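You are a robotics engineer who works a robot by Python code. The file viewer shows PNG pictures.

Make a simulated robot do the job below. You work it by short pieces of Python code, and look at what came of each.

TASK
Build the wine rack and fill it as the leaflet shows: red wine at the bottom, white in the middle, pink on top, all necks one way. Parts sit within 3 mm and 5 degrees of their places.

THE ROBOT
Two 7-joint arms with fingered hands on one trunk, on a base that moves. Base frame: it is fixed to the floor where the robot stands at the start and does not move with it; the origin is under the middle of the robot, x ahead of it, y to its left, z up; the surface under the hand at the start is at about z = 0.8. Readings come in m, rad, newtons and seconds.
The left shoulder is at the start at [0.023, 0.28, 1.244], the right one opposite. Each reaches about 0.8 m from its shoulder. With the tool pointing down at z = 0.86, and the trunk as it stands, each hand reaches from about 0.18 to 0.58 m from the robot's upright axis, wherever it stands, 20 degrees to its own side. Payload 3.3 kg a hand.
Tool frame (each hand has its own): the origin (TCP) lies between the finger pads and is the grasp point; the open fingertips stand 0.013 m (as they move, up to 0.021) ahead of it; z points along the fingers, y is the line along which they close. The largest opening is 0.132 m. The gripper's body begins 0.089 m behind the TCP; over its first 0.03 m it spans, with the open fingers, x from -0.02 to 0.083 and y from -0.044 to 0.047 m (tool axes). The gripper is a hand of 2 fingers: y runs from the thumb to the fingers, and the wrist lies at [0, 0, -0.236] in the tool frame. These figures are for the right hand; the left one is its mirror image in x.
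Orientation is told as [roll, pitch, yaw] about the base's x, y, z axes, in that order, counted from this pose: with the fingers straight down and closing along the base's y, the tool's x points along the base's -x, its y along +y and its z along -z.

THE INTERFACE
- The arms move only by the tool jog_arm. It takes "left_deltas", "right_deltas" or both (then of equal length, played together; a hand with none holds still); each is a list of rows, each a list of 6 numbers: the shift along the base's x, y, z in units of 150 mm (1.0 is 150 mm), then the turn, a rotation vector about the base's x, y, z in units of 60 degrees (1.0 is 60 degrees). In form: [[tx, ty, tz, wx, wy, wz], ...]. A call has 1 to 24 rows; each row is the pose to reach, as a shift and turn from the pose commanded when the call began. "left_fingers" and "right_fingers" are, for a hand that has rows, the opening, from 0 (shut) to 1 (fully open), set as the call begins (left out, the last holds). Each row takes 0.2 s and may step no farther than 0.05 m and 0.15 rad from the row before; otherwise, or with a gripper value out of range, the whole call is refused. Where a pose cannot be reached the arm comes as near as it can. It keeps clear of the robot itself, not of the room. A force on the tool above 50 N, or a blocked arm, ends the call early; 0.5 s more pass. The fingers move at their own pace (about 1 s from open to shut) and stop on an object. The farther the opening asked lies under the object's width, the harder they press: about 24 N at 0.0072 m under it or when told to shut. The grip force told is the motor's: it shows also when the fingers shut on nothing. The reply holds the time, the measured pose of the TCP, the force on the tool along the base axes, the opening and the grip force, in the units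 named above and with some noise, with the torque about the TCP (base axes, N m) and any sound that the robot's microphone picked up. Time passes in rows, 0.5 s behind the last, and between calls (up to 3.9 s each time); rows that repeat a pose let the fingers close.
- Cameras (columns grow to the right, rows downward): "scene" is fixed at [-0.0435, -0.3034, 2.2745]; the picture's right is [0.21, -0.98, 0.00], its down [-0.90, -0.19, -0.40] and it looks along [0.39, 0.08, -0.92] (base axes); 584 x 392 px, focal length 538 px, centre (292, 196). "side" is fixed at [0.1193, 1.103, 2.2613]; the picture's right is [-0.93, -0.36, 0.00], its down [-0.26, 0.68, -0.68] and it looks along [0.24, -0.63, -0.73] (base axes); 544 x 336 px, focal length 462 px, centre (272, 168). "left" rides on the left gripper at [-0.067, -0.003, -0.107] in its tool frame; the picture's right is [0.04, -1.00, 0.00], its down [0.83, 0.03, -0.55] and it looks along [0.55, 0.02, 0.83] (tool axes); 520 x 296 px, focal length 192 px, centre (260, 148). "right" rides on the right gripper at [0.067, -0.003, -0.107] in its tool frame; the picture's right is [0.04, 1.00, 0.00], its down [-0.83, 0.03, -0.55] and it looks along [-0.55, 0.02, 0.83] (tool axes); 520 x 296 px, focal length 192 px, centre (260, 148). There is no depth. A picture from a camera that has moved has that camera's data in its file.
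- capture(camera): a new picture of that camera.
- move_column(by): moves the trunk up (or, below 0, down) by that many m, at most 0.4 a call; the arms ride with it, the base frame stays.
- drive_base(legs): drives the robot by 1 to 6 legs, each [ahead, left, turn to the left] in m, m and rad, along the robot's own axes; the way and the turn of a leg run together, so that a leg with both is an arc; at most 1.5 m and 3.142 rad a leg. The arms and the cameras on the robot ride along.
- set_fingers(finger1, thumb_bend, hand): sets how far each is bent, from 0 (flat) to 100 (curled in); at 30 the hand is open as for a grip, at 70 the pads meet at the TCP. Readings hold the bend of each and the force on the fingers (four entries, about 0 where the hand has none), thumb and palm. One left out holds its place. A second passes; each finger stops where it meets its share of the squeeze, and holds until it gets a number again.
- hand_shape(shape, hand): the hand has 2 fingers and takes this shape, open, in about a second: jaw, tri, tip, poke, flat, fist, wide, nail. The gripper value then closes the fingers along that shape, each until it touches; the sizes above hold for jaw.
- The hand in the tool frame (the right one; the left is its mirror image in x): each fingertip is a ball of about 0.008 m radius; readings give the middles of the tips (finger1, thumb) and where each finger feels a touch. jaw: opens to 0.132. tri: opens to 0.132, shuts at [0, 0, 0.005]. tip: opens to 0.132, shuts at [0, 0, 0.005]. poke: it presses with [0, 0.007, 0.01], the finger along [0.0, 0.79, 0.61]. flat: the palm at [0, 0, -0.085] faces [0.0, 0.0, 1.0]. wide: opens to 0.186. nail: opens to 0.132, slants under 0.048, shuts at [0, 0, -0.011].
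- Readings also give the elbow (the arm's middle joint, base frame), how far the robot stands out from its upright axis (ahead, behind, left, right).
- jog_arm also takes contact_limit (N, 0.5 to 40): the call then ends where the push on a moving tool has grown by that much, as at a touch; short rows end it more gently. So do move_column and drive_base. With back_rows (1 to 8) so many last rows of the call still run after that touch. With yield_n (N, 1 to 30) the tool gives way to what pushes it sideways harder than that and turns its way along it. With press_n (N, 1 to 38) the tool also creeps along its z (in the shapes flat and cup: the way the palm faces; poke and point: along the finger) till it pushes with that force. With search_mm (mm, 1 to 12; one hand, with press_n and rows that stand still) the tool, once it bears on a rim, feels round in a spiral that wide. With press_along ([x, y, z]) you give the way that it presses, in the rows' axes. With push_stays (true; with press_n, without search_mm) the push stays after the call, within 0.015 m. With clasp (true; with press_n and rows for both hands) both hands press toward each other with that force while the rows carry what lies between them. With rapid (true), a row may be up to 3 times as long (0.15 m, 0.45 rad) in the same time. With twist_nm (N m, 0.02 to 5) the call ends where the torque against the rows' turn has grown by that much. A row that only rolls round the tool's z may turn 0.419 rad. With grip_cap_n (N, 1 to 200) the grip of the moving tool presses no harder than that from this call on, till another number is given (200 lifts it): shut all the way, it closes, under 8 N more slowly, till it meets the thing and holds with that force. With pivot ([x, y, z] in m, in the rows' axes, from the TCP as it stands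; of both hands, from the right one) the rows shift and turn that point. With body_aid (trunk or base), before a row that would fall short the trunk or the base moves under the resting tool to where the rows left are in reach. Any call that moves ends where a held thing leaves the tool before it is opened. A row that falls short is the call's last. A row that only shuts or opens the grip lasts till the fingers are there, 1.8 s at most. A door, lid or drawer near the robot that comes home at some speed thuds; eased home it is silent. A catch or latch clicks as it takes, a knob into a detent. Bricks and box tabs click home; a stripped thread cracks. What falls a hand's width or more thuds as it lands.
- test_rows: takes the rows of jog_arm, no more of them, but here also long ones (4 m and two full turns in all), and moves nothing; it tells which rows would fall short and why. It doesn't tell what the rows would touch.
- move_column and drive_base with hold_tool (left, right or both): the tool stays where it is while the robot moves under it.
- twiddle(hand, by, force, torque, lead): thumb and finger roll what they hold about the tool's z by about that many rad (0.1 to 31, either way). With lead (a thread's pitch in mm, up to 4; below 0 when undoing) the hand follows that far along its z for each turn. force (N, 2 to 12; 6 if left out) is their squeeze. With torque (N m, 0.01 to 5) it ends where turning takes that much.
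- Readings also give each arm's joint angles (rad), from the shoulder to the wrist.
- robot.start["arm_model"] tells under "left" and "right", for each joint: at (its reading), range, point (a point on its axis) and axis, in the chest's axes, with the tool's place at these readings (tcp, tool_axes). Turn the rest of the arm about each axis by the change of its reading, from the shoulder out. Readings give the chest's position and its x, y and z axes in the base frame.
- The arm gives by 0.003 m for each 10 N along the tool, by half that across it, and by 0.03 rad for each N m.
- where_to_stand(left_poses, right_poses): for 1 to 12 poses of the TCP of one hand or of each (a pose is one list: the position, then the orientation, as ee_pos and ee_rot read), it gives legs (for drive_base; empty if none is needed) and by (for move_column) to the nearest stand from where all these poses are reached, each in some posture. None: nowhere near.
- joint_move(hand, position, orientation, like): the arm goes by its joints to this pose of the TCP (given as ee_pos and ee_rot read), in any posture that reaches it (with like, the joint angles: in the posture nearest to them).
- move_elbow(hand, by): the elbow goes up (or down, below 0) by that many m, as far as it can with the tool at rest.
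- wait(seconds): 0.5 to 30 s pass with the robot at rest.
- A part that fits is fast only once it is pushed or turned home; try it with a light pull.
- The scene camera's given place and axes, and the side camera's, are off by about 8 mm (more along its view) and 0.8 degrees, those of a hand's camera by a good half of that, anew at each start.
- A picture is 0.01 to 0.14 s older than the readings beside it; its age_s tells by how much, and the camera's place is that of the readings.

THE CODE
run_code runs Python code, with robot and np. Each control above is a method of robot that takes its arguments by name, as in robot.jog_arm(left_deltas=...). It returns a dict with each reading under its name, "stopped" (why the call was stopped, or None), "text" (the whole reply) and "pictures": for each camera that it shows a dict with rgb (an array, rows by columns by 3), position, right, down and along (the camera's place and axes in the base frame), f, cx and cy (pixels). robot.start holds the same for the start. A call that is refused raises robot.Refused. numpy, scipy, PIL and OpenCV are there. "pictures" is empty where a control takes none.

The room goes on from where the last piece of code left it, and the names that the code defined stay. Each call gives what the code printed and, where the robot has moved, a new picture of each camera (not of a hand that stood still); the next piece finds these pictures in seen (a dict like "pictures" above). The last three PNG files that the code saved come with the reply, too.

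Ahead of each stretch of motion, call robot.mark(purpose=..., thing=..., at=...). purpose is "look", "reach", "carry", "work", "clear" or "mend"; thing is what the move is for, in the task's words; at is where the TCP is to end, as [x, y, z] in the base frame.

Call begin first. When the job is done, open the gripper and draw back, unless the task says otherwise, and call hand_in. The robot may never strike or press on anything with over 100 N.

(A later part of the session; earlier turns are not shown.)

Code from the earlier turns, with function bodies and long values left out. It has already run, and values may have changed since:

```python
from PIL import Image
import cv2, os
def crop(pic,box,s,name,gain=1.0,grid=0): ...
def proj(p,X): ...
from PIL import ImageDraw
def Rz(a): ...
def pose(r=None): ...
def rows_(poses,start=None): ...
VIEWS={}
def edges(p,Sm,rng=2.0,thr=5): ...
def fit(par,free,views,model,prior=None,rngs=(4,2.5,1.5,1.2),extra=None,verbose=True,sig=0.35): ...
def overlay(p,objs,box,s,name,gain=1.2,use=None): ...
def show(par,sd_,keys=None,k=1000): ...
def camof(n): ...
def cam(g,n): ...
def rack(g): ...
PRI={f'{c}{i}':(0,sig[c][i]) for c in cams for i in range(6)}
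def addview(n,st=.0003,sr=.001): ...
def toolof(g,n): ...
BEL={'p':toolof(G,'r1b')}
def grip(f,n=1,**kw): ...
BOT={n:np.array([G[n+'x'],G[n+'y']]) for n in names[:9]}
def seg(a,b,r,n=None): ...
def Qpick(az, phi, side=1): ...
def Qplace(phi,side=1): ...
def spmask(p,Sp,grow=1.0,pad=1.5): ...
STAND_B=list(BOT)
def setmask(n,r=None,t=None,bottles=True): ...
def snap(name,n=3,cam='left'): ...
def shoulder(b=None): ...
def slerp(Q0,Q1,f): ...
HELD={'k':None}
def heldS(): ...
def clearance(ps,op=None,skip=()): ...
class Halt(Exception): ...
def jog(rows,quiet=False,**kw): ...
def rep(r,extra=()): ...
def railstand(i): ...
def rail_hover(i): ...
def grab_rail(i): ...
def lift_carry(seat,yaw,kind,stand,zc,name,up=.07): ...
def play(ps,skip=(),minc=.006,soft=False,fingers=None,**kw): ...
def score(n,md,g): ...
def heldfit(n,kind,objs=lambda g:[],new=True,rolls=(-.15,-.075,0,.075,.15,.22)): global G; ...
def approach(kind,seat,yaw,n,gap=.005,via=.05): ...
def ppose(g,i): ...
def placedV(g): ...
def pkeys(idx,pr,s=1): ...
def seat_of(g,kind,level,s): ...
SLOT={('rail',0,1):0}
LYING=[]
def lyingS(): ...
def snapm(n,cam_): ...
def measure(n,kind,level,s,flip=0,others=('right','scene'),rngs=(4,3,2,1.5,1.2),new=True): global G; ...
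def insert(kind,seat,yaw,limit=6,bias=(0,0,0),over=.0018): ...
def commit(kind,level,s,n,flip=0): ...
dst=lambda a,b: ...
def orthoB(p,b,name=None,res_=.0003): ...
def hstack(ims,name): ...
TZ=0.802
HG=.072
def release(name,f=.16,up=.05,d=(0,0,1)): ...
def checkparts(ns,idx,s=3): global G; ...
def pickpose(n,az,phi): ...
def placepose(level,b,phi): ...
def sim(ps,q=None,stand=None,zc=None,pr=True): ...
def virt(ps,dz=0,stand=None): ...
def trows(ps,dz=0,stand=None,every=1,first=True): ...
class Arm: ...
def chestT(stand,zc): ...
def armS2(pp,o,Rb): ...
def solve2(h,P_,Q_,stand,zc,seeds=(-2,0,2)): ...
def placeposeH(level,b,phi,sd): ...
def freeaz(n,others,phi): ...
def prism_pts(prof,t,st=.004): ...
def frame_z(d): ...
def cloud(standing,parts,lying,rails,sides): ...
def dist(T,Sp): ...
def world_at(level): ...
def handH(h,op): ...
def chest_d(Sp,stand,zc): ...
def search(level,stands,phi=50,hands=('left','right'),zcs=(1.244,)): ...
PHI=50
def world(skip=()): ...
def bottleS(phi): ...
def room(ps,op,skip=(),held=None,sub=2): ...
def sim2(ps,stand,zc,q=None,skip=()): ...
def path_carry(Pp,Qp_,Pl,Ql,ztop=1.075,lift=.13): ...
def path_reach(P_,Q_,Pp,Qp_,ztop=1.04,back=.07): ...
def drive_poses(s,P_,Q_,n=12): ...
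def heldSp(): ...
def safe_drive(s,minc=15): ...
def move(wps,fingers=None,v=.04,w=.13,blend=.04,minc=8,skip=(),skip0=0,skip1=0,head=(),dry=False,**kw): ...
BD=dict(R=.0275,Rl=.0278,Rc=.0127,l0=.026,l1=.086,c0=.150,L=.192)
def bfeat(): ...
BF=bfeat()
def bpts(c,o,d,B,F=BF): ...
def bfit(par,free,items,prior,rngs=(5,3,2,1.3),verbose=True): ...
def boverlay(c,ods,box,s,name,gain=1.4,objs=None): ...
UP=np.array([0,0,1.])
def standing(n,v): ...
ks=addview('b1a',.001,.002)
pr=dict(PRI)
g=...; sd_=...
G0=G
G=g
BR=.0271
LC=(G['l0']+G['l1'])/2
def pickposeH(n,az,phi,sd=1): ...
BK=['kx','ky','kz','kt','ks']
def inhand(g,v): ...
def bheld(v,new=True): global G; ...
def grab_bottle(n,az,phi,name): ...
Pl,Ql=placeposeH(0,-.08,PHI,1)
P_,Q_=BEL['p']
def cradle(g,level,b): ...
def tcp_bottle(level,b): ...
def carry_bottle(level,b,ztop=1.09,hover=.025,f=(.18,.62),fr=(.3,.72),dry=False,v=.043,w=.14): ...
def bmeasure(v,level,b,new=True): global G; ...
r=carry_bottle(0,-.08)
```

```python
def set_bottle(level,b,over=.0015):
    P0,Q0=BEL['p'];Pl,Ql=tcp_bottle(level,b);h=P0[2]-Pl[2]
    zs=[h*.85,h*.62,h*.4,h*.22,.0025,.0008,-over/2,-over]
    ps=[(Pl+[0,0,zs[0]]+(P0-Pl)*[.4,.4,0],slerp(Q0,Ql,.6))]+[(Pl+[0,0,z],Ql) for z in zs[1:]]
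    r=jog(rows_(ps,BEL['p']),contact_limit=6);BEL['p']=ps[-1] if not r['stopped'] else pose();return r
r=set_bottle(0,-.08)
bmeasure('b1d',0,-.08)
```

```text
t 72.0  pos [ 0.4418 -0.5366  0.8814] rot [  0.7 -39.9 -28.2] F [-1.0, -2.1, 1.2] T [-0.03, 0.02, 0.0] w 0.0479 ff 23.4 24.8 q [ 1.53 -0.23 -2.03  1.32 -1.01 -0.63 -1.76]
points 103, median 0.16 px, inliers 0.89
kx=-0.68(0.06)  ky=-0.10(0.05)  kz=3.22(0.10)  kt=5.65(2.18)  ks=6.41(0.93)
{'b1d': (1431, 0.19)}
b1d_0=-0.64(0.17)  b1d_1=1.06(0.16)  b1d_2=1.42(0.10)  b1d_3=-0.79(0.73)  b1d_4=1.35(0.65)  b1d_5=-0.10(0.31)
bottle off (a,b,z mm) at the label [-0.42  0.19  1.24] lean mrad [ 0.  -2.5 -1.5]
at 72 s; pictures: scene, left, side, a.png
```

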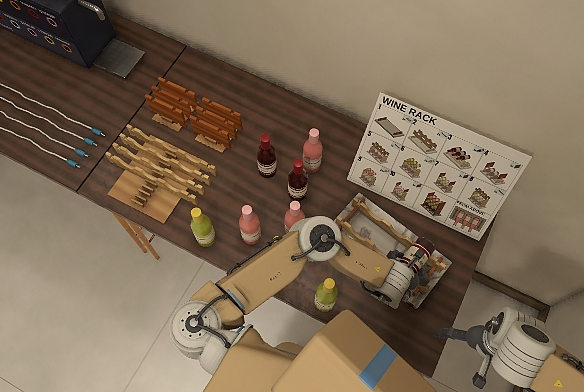

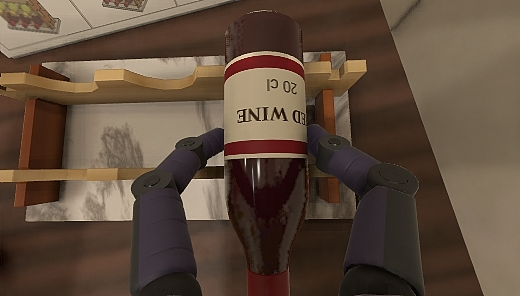

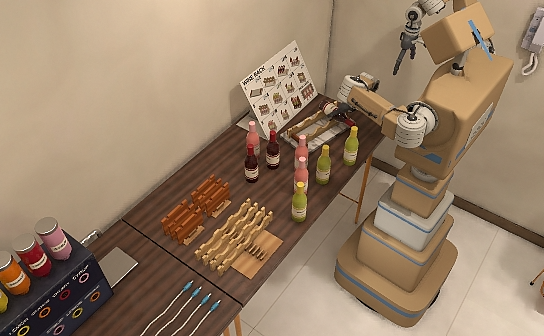

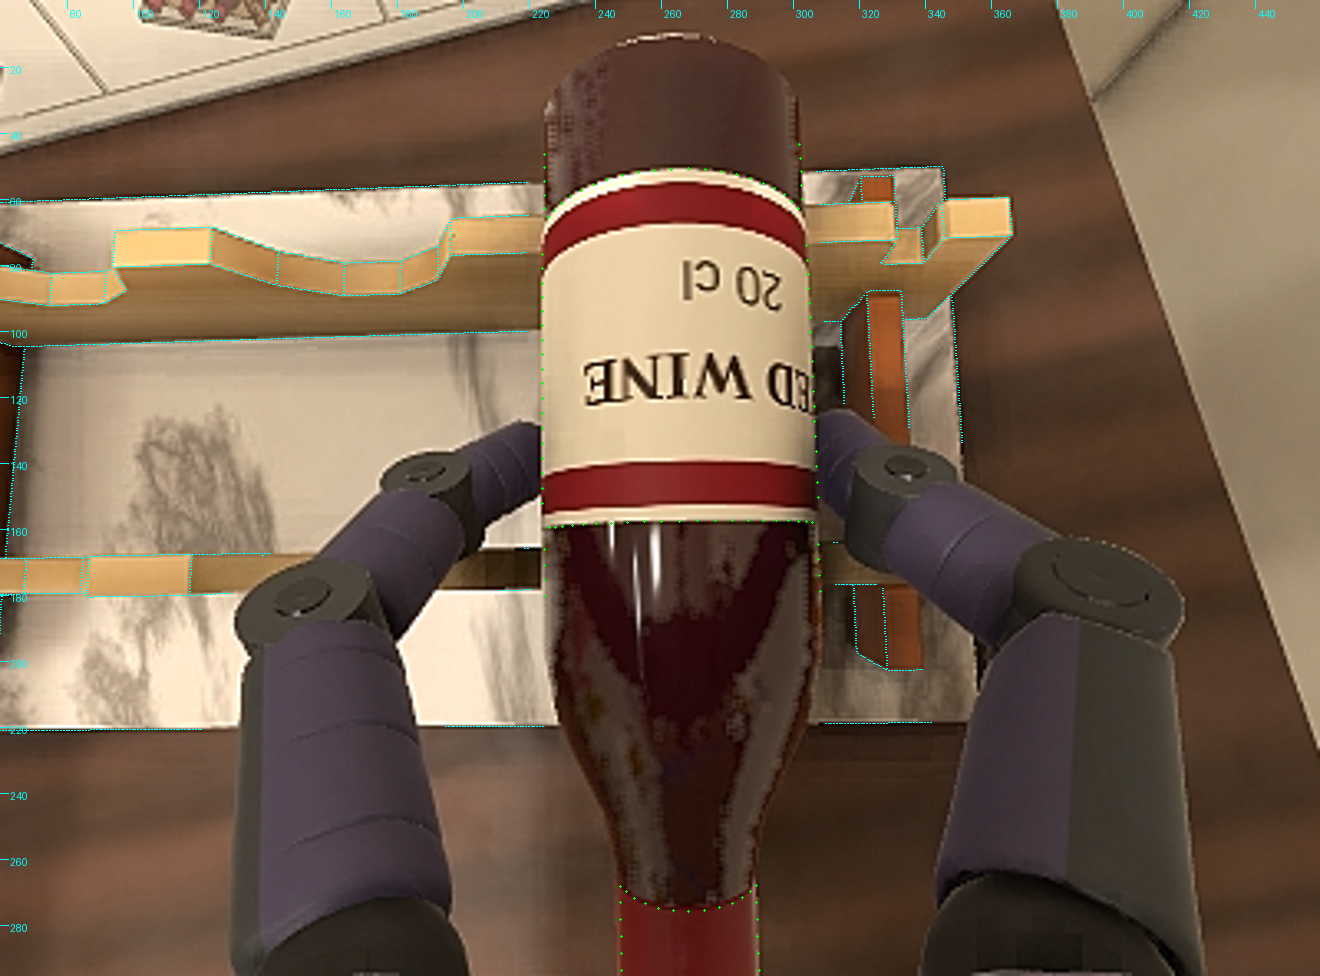

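```python
LY={}
def release_bottle(name,level,b,v,f=.46,up=.055):
    P_,Q_=BEL['p'];d=np.array([0,0,1.])*.6-Q_[:,2]*.4;d/=np.linalg.norm(d)
    r=release(name,f=f,up=up,d=d);HELD['k']=None;LY[level,b]=len(LYING);LYING.append(cradle(G,level,b))
    snap(v);check_lying(v,[(level,b)])
def check_lying(v,keys,box=(60,0,460,296)):
    global G
    setmask(v);m0=VIEWS[v]['mask'].copy();VIEWS[v]['mask']=m0|spmask(cam(G,v),lyingS())
    ks=addview(v,.001,.0025);md=lambda g,n:(cam(g,n),rack(g)+placedV(g),None)
    G,sd_=fit(G,ks,[v],md,PRI,rngs=(4,3,2,1.2));VIEWS[v]['mask']=m0
    if camof(v)=='left': BEL['p']=toolof(G,v)
    Rr=Rz(G['ba']);ods=[]
    for level,b in keys:
        o0,d0=cradle(G,level,b);K=['ya','yb','yz','yt','ys'];g=dict(G);g.update({k:0. for k in K})
        def fn(g):
            d=d0+Rr@[0,g['ys'],g['yt']];d/=np.linalg.norm(d);return cam(g,v),o0+d0*LC+Rr@[g['ya'],g['yb'],g['yz']]-d*LC,d
        g,s_=bfit(g,K,[(v,fn,None)],{k:(0,s) for k,s in zip(K,[.005,.001,.0007,.01,.02])},rngs=(5,3,2,1.3));print(level,b,end=' ');show(g,s_);ods.append(fn(g)[1:]);LYING[LY[level,b]]=fn(g)[1:]
    boverlay(cam(G,v),ods,box,3.3,'b.png',objs=md(G,v)[1])
def reach_bottle(n,az,phi,name,v,ztop=1.06,dry=False,f=(.25,.92),fr=(.3,.92)):
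    global G
    Pp,Qp_=pickposeH(n,az,phi);P_,Q_=BEL['p'];pre=Pp-Qp_[:,2]*.07;d=pre-P_;d[2]=0
    wp=[(np.r_[(P_+d*f[0])[:2],ztop],slerp(Q_,Qp_,fr[0])),(np.r_[(P_+d*f[1])[:2],ztop],slerp(Q_,Qp_,fr[1])),(pre+[0,0,.05],Qp_),(pre,Qp_)]
    if not dry: robot.mark(purpose='reach',thing=name,at=Pp.tolist())
    r=move(wp,fingers=.57,v=.044,w=.145,dry=dry)
    if not dry: see_bottle(n,v)
def see_bottle(n,v):
    global G
    snap(v);ks=addview(v,.001,.002);pr=dict(PRI);pr.update({k:(G[k],.0015) for k in(n+'x',n+'y')})
    G,sd_=bfit(G,ks+[n+'x',n+'y'],[(v,standing(n,v),None)],pr,rngs=(6,4,3,2,1.3));show(G,sd_);print('moved',np.round((np.array([G[n+'x'],G[n+'y']])-BOT[n])*1000,1));BOT[n]=np.array([G[n+'x'],G[n+'y']]);BEL['p']=toolof(G,v)
    boverlay(cam(G,v),[standing(n,v)(G)[1:]],(100,0,420,296),3,'a.png')
release_bottle('first red bottle',0,-.08,'b1e')
HG=.075
reach_bottle('R2',-45,PHI,'second red bottle','b2a',dry=True)
```

```text
t 75.9  pos [ 0.4302 -0.5286  0.9316] rot [  0.7 -39.9 -28.3] F [0.4, -0.2, -0.1] T [-0.04, -0.02, 0.0] w 0.0608 ff 0.1 0.0 q [ 1.64 -0.2  -1.92  1.48 -1.18 -0.61 -1.62]
{'b1e': (1143, 0.2)}
points 143, median 0.18 px, inliers 0.90
0 -0.08 ya=-0.58(0.07)  yb=0.06(0.06)  yz=1.01(0.19)  yt=-0.57(2.52)  ys=-4.49(0.89)
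rows 24 room [ 30  40  62  89 115 123 128 114  94  76  59  46  37  33  34  41  54  64  64  49  33  37  38  35]
every row is in reach
left fingertips at the last pose, as now bent (base frame): [[0.603, -0.079, 0.921], [0.659, -0.024, 0.921]]
at 76 s; pictures: scene, left, side, b.png
```

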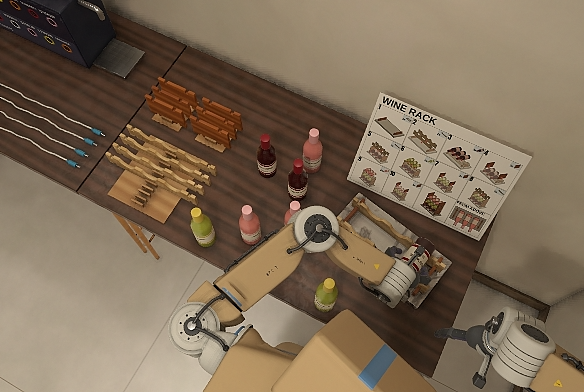

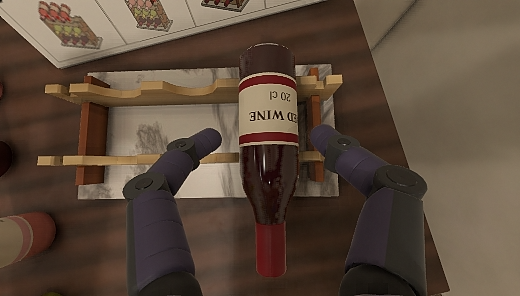

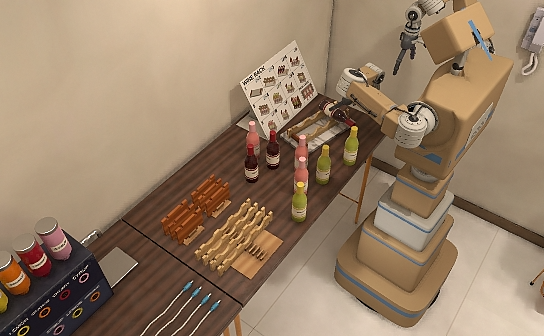

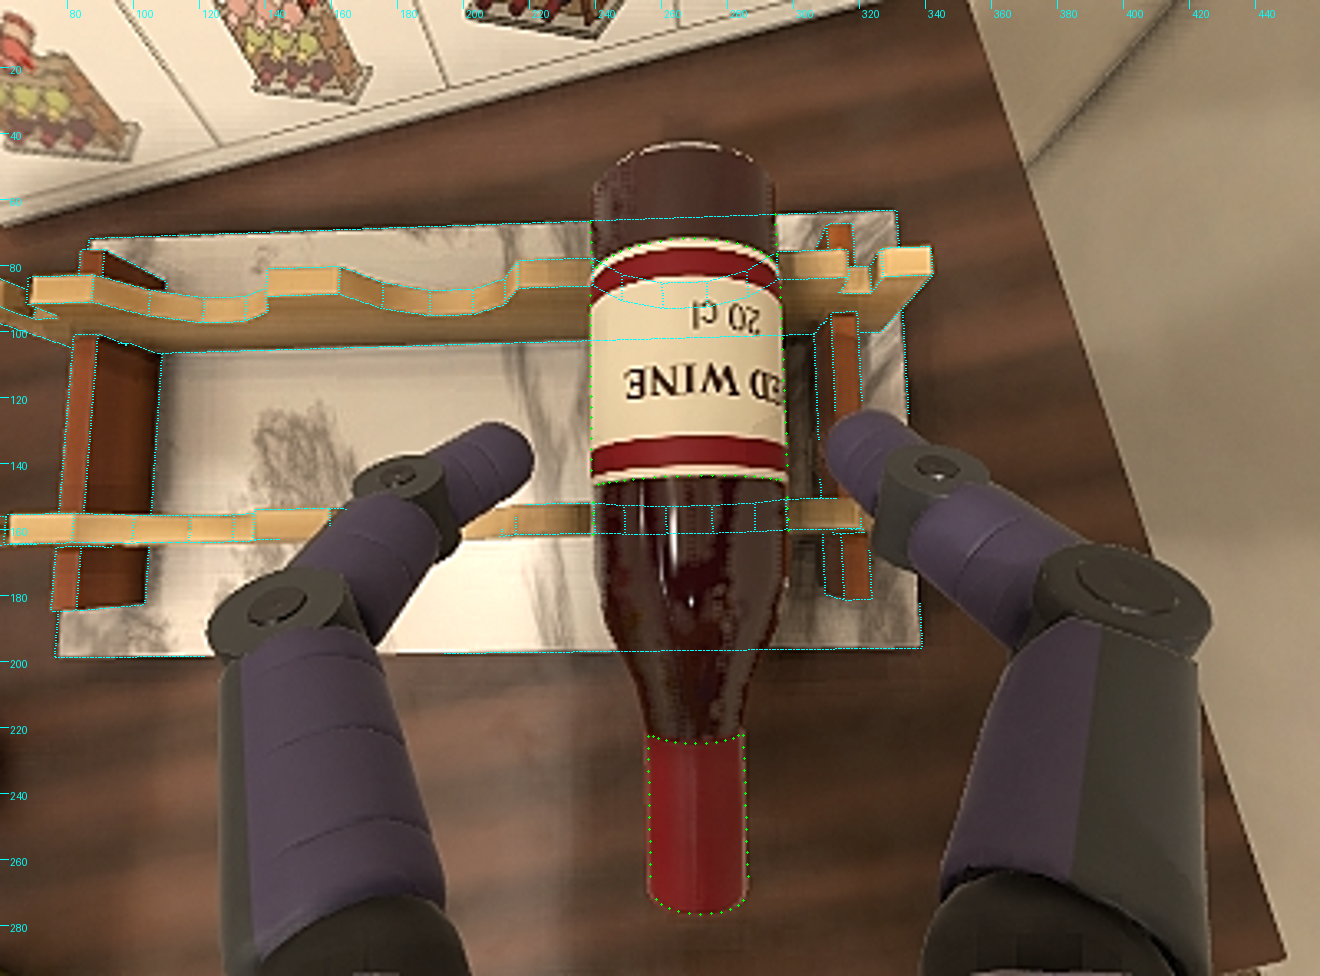

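```python
BR=.0279
reach_bottle('R2',-45,PHI,'second red bottle','b2a')
```

```text
rows 24 room [ 30  40  62  89 115 123 128 114  94  76  59  46  37  33  34  41  54  64  64  49  33  37  38  35]
t 81.8  pos [ 0.6277 -0.0475  0.9241] rot [ -0.1  49.9 134.9] F [0.7, 0.1, 0.6] T [-0.02, 0.0, -0.01] w 0.0741 ff 0.0 0.0 q [ 1.17  1.34 -1.59  1.36 -0.31  0.33 -0.3 ]
points 142, median 0.17 px, inliers 0.93
b2a_0=0.44(0.84)  b2a_1=1.73(0.31)  b2a_2=-0.25(0.83)  b2a_3=-1.91(1.55)  b2a_4=0.52(1.95)  b2a_5=1.62(0.83)  R2x=668.39(0.85)  R2y=-88.75(0.86)
moved [ 0.6 -1. ]
at 82 s; pictures: scene, left, side, a.png
```

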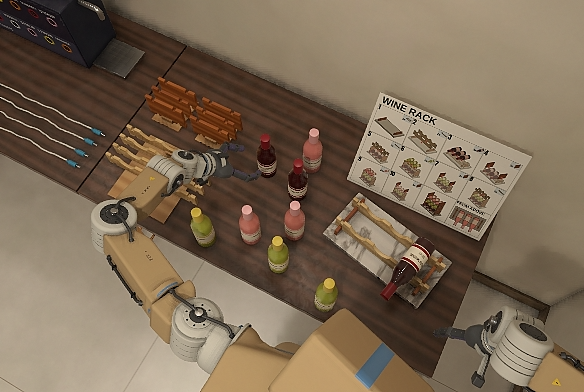

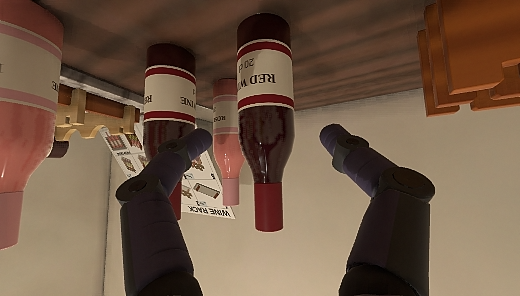

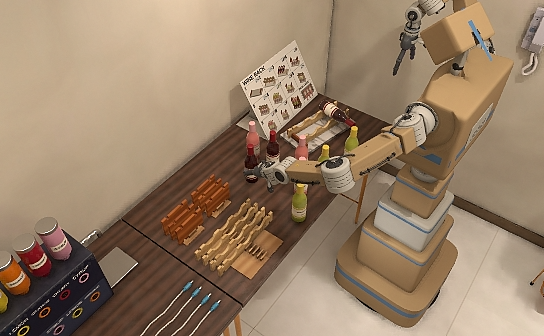

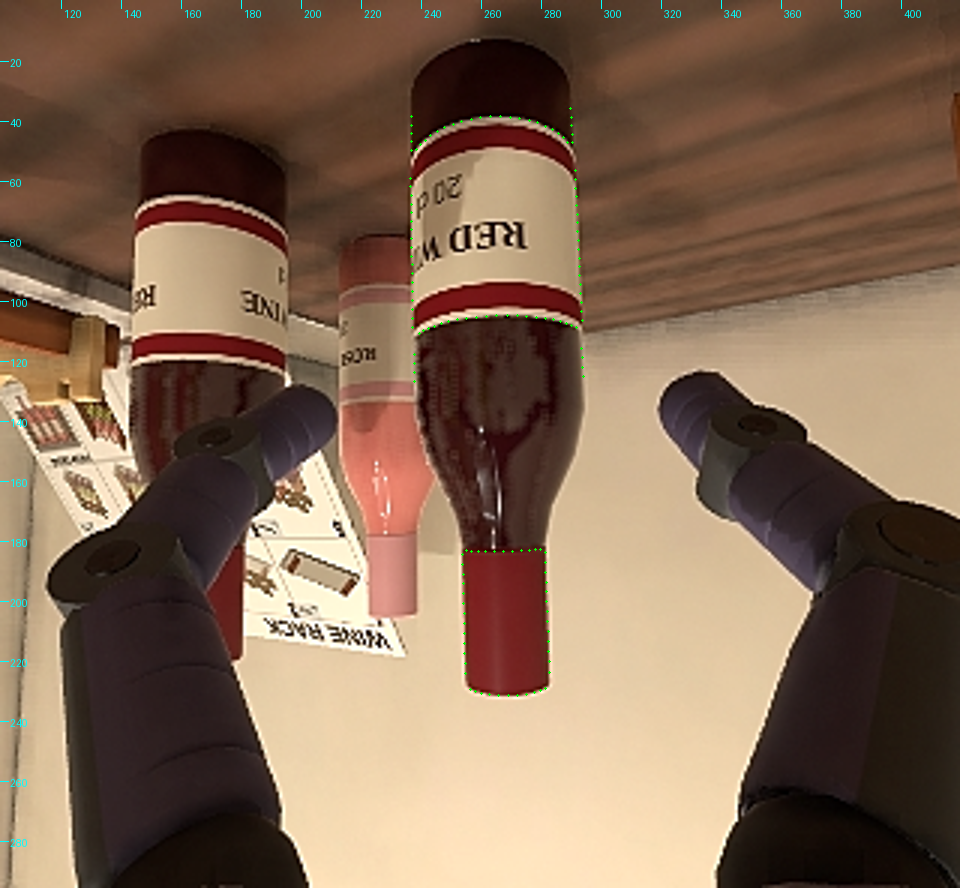

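```python
def lift_bottle(name,level,b,v,zs=(.005,.02,.05,.085,.115,.13)):
    Pl,Ql=placeposeH(level,b,HELD['phi'],1);robot.mark(purpose='carry',thing=name,at=Pl.tolist())
    P_,Q_=BEL['p'];r=play([(P_+[0,0,z],Q_) for z in zs],minc=-1);bheld(v)
    if r['left_finger forces'][0]<10: raise Halt('weak grip')
def carry_bottle(level,b,ztop=1.095,hover=.025,f=(.15,.62),fr=(.27,.72),dry=False,v=.045,w=.145):
    P_,Q_=BEL['p'];Pl,Ql=tcp_bottle(level,b);d=Pl-P_;d[2]=0
    wp=[(np.r_[(P_+d*f[0])[:2],ztop],slerp(Q_,Ql,fr[0])),(np.r_[(P_+d*f[1])[:2],ztop],slerp(Q_,Ql,fr[1])),(Pl+[0,0,hover+.05],slerp(Q_,Ql,.98)),(Pl+[0,0,hover],Ql)]
    return move(wp,v=v,w=w,dry=dry,skip1=1)
r=grab_bottle('R2',-45,PHI,'second red bottle')
lift_bottle('second red bottle',0,0,'b2b')
r=carry_bottle(0,0)
bmeasure('b2c',0,0)
```

```text
rows 6 room [59 59 51 44 39 37]
t 83.4  pos [ 0.6686 -0.0868  0.879 ] rot [  0.1  49.9 134.9] F [0.6, 0.3, 1.0] T [-0.02, -0.03, 0.01] w 0.0741 ff 0.1 0.1 q [ 1.16  1.09 -1.68  1.08 -0.21  0.37 -0.26]
t 85.0  pos [ 0.6689 -0.0867  0.879 ] rot [ -0.1  49.9 134.9] F [1.7, -0.1, 0.6] T [-0.02, 0.0, -0.01] w 0.0491 ff 21.3 21.7 q [ 1.16  1.09 -1.68  1.08 -0.21  0.36 -0.26]
[[0.0002, 0.0274, 0.0041], [-0.001, -0.0266, 0.003]] [[-0.0004, 0.0318, 0.0055], [0.0003, -0.0331, 0.0038]]
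t 86.6  pos [ 0.6674 -0.0867  1.01  ] rot [  0.1  49.8 135. ] F [0.1, 0.8, -3.9] T [0.03, -0.01, -0.04] w 0.0484 ff 22.8 22.2 q [ 1.5   1.25 -1.6   1.34 -0.62  0.28 -0.25]
points 98, median 0.25 px, inliers 0.83
kx=-0.19(0.07)  ky=-0.28(0.06)  kz=3.90(0.09)  kt=-51.06(1.98)  ks=6.81(1.00)
rows 23 room [ 61  57  54  51  50  50  45  38  35  35  39  47  59  75  93 100  98  87  77  75  48  23  11]
t 92.3  pos [ 0.4776 -0.4655  0.9051] rot [ -0.2 -42.9 -27.8] F [-0.8, -0.7, -2.6] T [0.02, 0.05, 0.01] w 0.0485 ff 23.6 23.3 q [ 1.66  0.02 -2.12  1.67 -0.93 -0.73 -1.7 ]
points 98, median 0.19 px, inliers 0.88
kx=-0.23(0.07)  ky=0.02(0.05)  kz=4.02(0.10)  kt=-58.34(2.08)  ks=8.33(0.91)
{'b2c': (773, 0.17)}
b2c_0=1.10(0.31)  b2c_1=1.61(0.32)  b2c_2=1.07(0.12)  b2c_3=-0.75(1.28)  b2c_4=-2.98(1.08)  b2c_5=0.10(0.68)
bottle off (a,b,z mm) at the label [ 0.48  0.48 24.67] lean mrad [ 0.  -2.8  7.9]
at 92 s; pictures: scene, left, side, a.png
```

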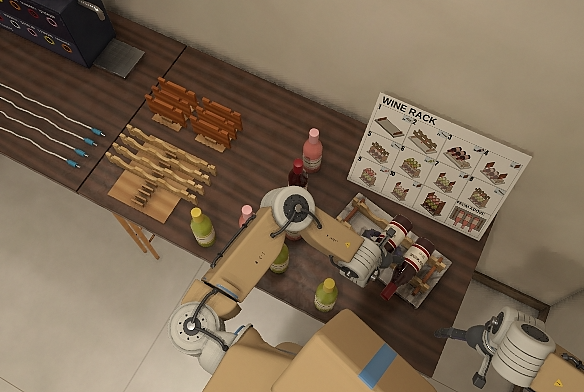

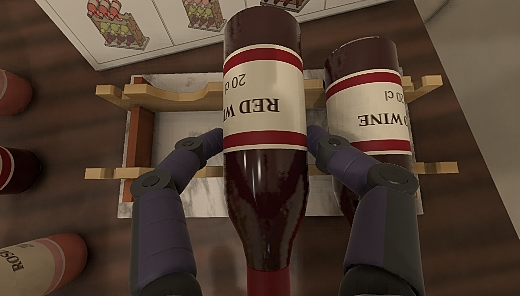

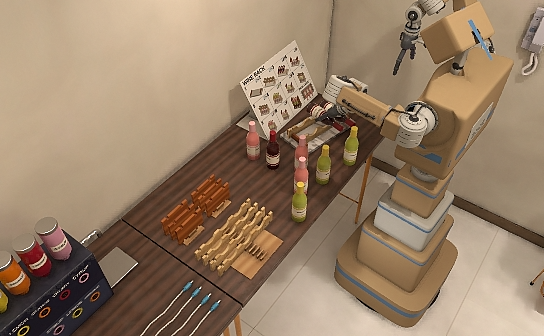

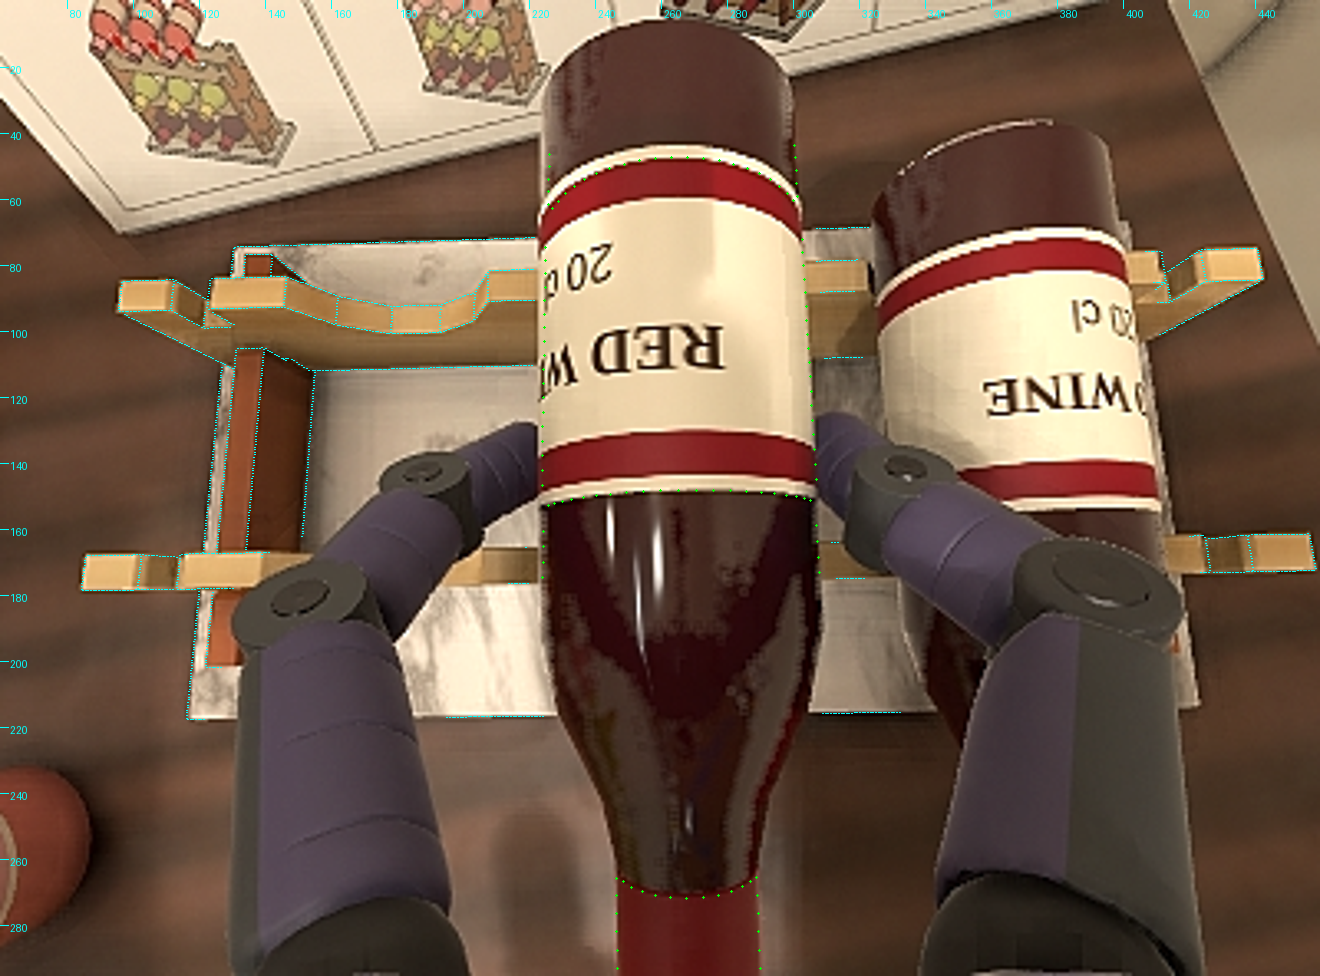

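```python
def edges_pol(p,Sm,pol,rng):
    a=p['rgb'].astype(np.float32);a=a[...,2]*1.2+a[...,1]*.5;o=np.arange(-rng-1,rng+1.01,.125);u=Sm[:,4:6];n=Sm[:,6:8];tn=np.c_[n[:,1],-n[:,0]];pr=0
    for k in(-.6,0,.6):
        Gd=u[:,None]+n[:,None]*o[None,:,None]+tn[:,None]*k-.5;pr=pr+cv2.remap(a,Gd[...,0].astype(np.float32),Gd[...,1].astype(np.float32),cv2.INTER_CUBIC)/3
    gr=(pr[:,12:]-pr[:,:-12])*pol[:,None];oo=o[6:-6];k=(gr*np.exp(-.5*(oo/(rng*1.2))**2)).argmax(1);I=np.arange(len(k))
    for _ in range(12):
        k=np.clip(k,1,len(oo)-2);k=k+np.where(gr[I,k+1]>gr[I,k],1,np.where(gr[I,k-1]>gr[I,k],-1,0))
    ok=(k>0)&(k<len(oo)-1);k=np.clip(k,1,len(oo)-2);y0,y1,y2=gr[I,k-1],gr[I,k],gr[I,k+1];off=oo[k]+.125*np.clip(.5*(y0-y2)/np.minimum(y0-2*y1+y2,-1e-6),-1,1);ok&=y1>10
    return Sm[ok],off[ok],np.clip(y1[ok]/40,.25,1)
def bfit(par,free,items,prior,rngs=(5,3,2,1.3),verbose=True):
    par=dict(par);ref=np.array([prior[k][0] for k in free]);sg=np.array([prior[k][1] for k in free]);PS=np.array([{'l0':1,'l1':-1}.get(f[2],0) for f in BF])
    for rng in rngs:
        data=[]
        for n,fn,em in items:
            c,o,d=fn(par);X,T=bpts(c,o,d,par);u=proj(c,X);t=proj(c,X+T*1e-4)-u;t/=np.linalg.norm(t,axis=1)[:,None];H,Wd=c['rgb'].shape[:2]
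            ok=(u[:,0]>5)&(u[:,0]<Wd-5)&(u[:,1]>5)&(u[:,1]<H-5)&((X-c['position'])@c['along']>.03);M=VIEWS[n]['mask'] if em is None else em
            ok[ok]&=M[u[ok,1].astype(int),u[ok,0].astype(int)]==0
            Sm=np.c_[np.arange(len(u)),np.zeros((len(u),3)),u,-t[:,1],t[:,0]];pol=PS*np.sign(((proj(c,X+d*1e-4)-u)*Sm[:,6:8]).sum(1))
            parts=[edges(c,Sm[ok&(PS==0)],rng)]
            if (ok&(PS!=0)).any(): parts.append(edges_pol(c,Sm[ok&(PS!=0)],pol[ok&(PS!=0)],rng))
            Sm,off,w=[np.concatenate([p_[i] for p_ in parts]) for i in range(3)]
            if len(Sm): data.append((fn,[BF[int(i)] for i in Sm[:,0]],Sm[:,4:6]+Sm[:,6:8]*off[:,None],Sm[:,6:8],w))
        def resid(x):
            q=dict(par);q.update(zip(free,x));r=[]
            for fn,F,tg,nr,w in data:
                c,o,d=fn(q);r.append(((proj(c,bpts(c,o,d,q,F)[0])-tg)*nr).sum(1))
            return np.concatenate(r)
        x=np.array([par[k] for k in free]);w0=np.concatenate([d[4] for d in data]);cs=max(.35,rng*.3)
        r0=resid(x);J=np.array([(resid(x+np.eye(len(x))[k]*1e-6)-r0)/1e-6 for k in range(len(x))]).T;dx=np.zeros(len(x))
        for _ in range(12):
            rr=r0+J@dx;w=w0/.45/np.sqrt(1+(rr/cs)**2);A_=np.r_[J*w[:,None],np.diag(1/sg)];dx=-np.linalg.lstsq(A_,np.r_[r0*w,(x-ref)/sg],rcond=None)[0]
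        x=x+dx;par.update(zip(free,x))
    r=resid(x);bfit.q=(len(r),float(np.median(abs(r))),float((abs(r)<.6).mean()))
    if verbose: print('points %d, median %.2f px, inliers %.2f'%bfit.q)
    return par,dict(zip(free,np.sqrt(np.diag(np.linalg.inv(A_.T@A_)))))
setmask('b2c');bmeasure('b2c',0,0,new=False)
```

```text
points 101, median 0.12 px, inliers 0.89
kx=-2.07(0.06)  ky=0.49(0.04)  kz=2.66(0.10)  kt=-29.67(1.97)  ks=2.41(0.84)
{'b2c': (762, 0.17)}
b2c_0=1.14(0.31)  b2c_1=1.17(0.32)  b2c_2=0.69(0.12)  b2c_3=-2.33(1.28)  b2c_4=-2.19(1.10)  b2c_5=-0.63(0.68)
bottle off (a,b,z mm) at the label [ 0.92  0.88 27.81] lean mrad [  0.2 -15.1 -19.2]
at 92 s; pictures: a.png
```

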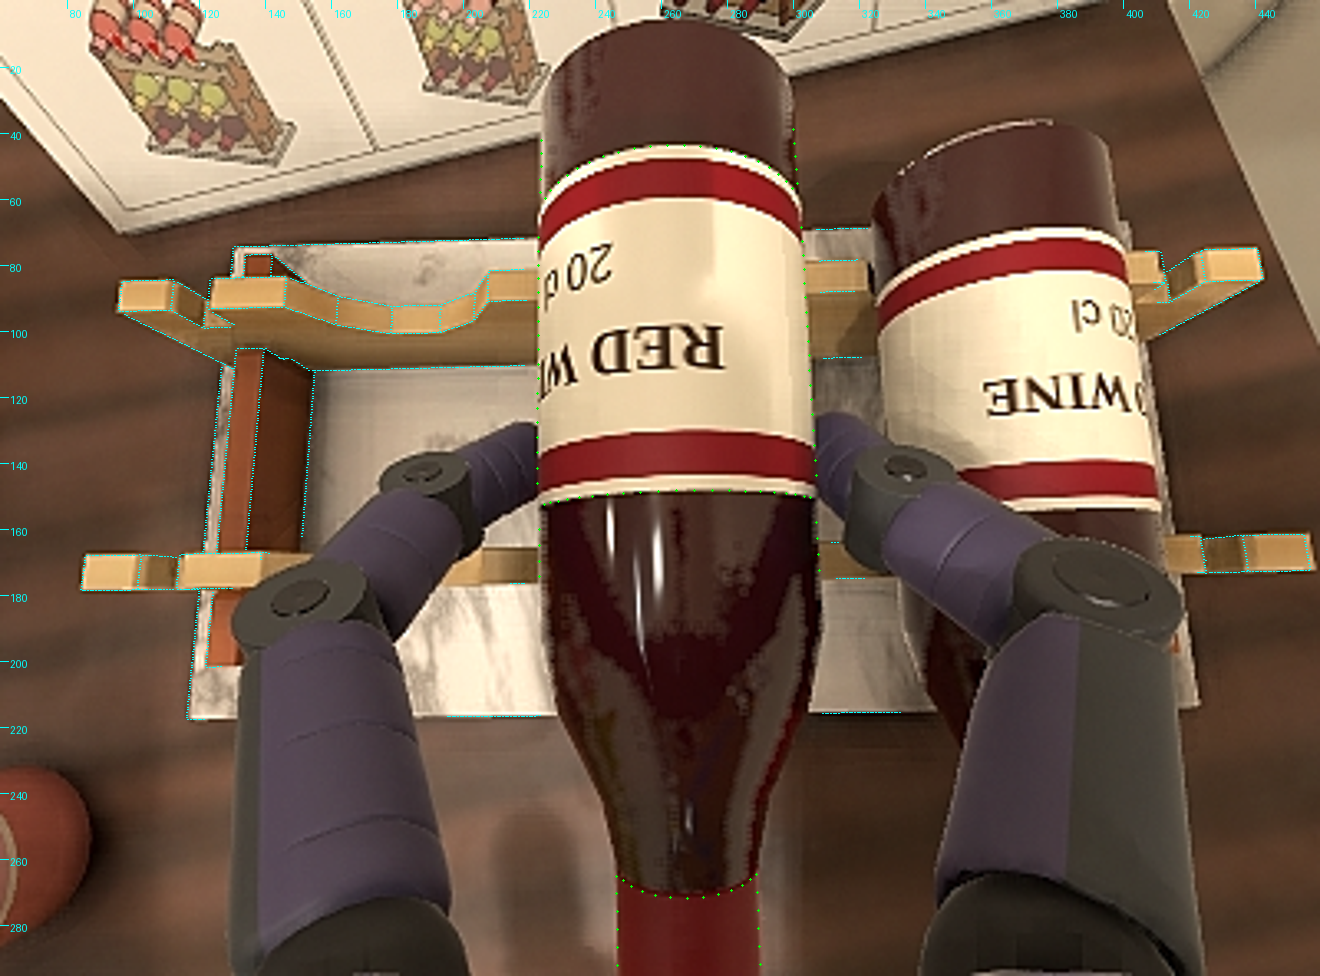

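```python
r=set_bottle(0,0,over=.001)
bmeasure('b2d',0,0)
```

```text
t 94.2  pos [ 0.4768 -0.4649  0.8791] rot [  0.1 -42.  -29.2] F [-0.6, -1.2, -0.4] T [0.09, 0.02, 0.06] w 0.0485 ff 23.1 23.6 q [ 1.61  0.02 -2.17  1.62 -0.83 -0.73 -1.78]
points 101, median 0.13 px, inliers 0.85
kx=-2.23(0.06)  ky=0.37(0.04)  kz=2.41(0.10)  kt=-41.42(1.95)  ks=1.93(0.83)
{'b2d': (896, 0.17)}
b2d_0=0.15(0.22)  b2d_1=-0.53(0.27)  b2d_2=0.89(0.10)  b2d_3=-1.11(1.20)  b2d_4=2.72(0.85)  b2d_5=0.16(0.64)
bottle off (a,b,z mm) at the label [0.1  0.26 1.15] lean mrad [0.1 1.9 8.1]
at 94 s; pictures: scene, left, side, a.png
```

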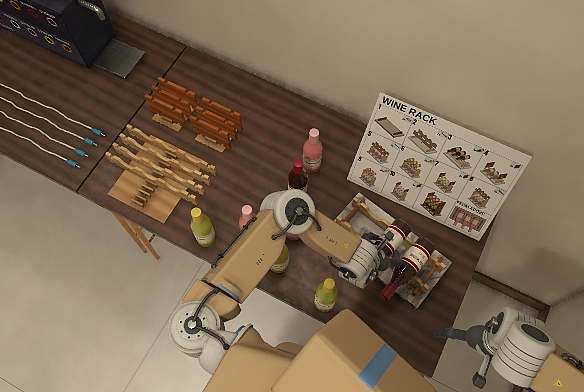

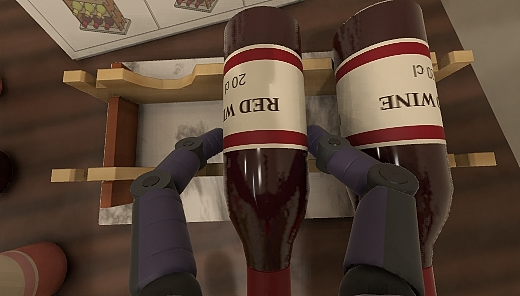

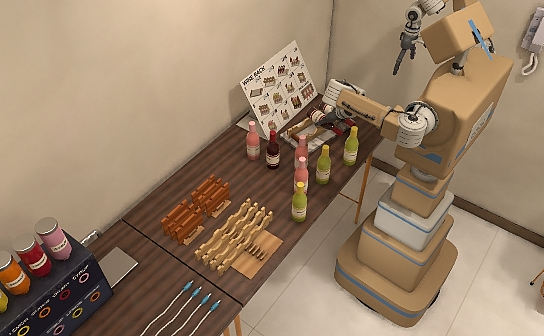

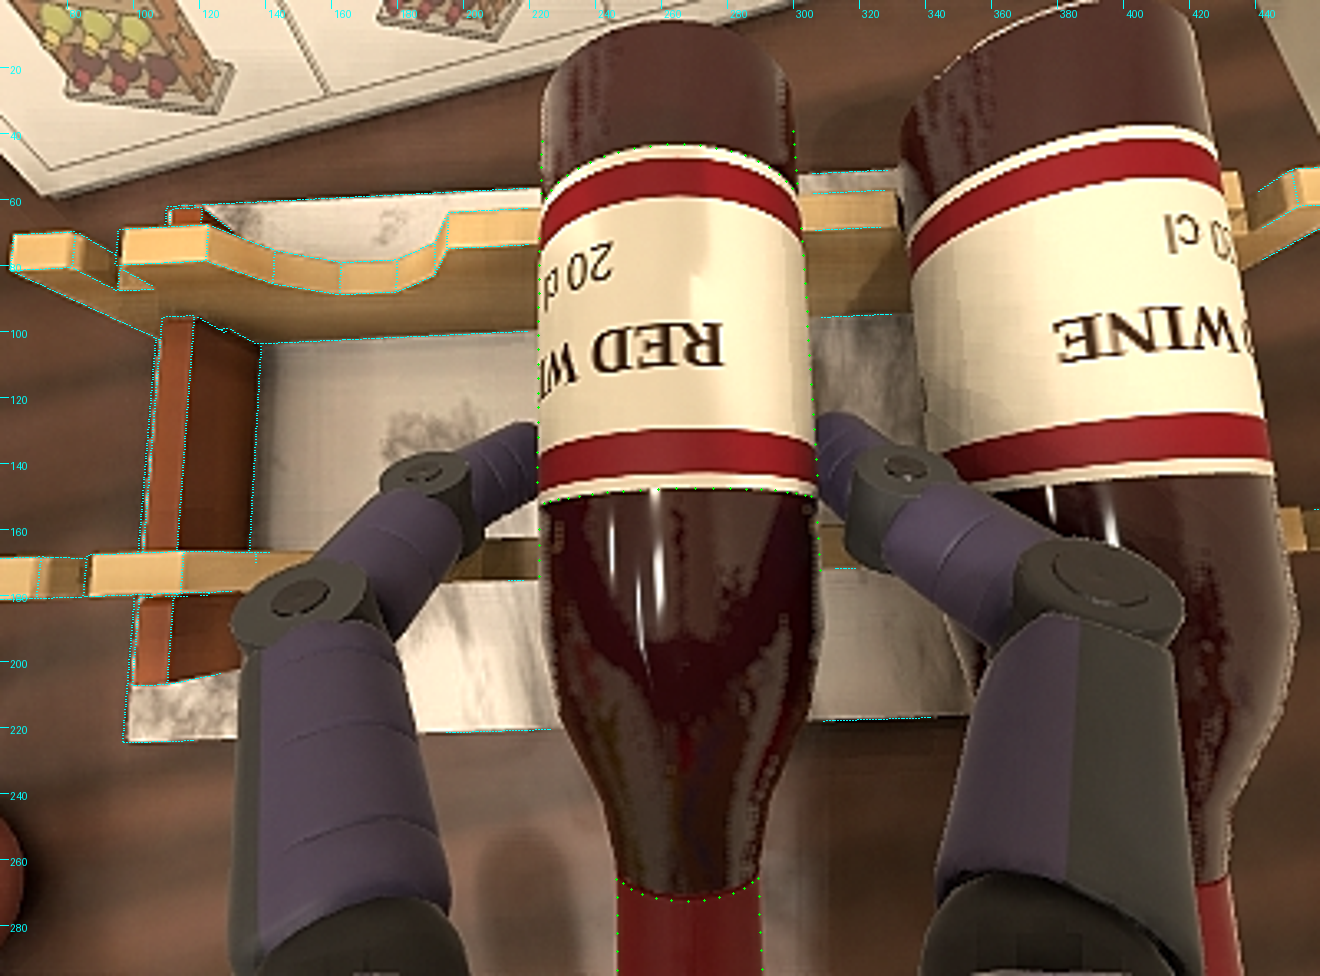

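```python
release_bottle('second red bottle',0,0,'b2e',f=.45)
check_lying('b2e',[(0,-.08),(0,0)])
reach_bottle('R3',-70,PHI,'third red bottle','b3a')
```

```text
t 96.5  pos [ 0.4637 -0.4569  0.9322] rot [ -0.1 -42.  -29.2] F [-0.3, 1.0, 0.1] T [0.02, 0.04, 0.02] w 0.0591 ff 0.1 0.0 q [ 1.72  0.05 -2.07  1.78 -1.03 -0.7  -1.63]
{'b2e': (804, 0.17)}
points 143, median 0.17 px, inliers 0.89
0 0 ya=0.05(0.06)  yb=-0.54(0.06)  yz=0.75(0.18)  yt=-1.08(2.36)  ys=-8.67(0.83)
{'b2e': (803, 0.17)}
points 87, median 0.16 px, inliers 0.92
0 -0.08 ya=-0.69(0.22)  yb=-0.07(0.17)  yz=0.67(0.32)  yt=-1.20(5.93)  ys=-7.07(2.63)
points 143, median 0.17 px, inliers 0.89
0 0 ya=0.05(0.06)  yb=-0.56(0.06)  yz=0.75(0.18)  yt=-1.17(2.36)  ys=-8.71(0.83)
rows 22 room [ 32  45  68  93 111 108  97  83  70  59  51  43  39  37  38  42  49  52  37  39  38  35]
t 102.0  pos [ 0.596  -0.1383  0.9232] rot [  0.4  50.  110.4] F [0.5, -0.4, 0.8] T [-0.01, 0.02, 0.0] w 0.0736 ff 0.1 0.1 q [ 1.29  1.16 -1.65  1.23 -0.51  0.59 -0.59]
points 142, median 0.13 px, inliers 0.94
b3a_0=0.04(0.84)  b3a_1=0.49(0.31)  b3a_2=-0.19(0.83)  b3a_3=-1.17(1.53)  b3a_4=0.08(1.95)  b3a_5=0.34(0.85)  R3x=613.66(0.87)  R3y=-191.58(0.84)
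moved [ 0.6 -0.9]
at 102 s; pictures: scene, left, side, b.png, a.png
```

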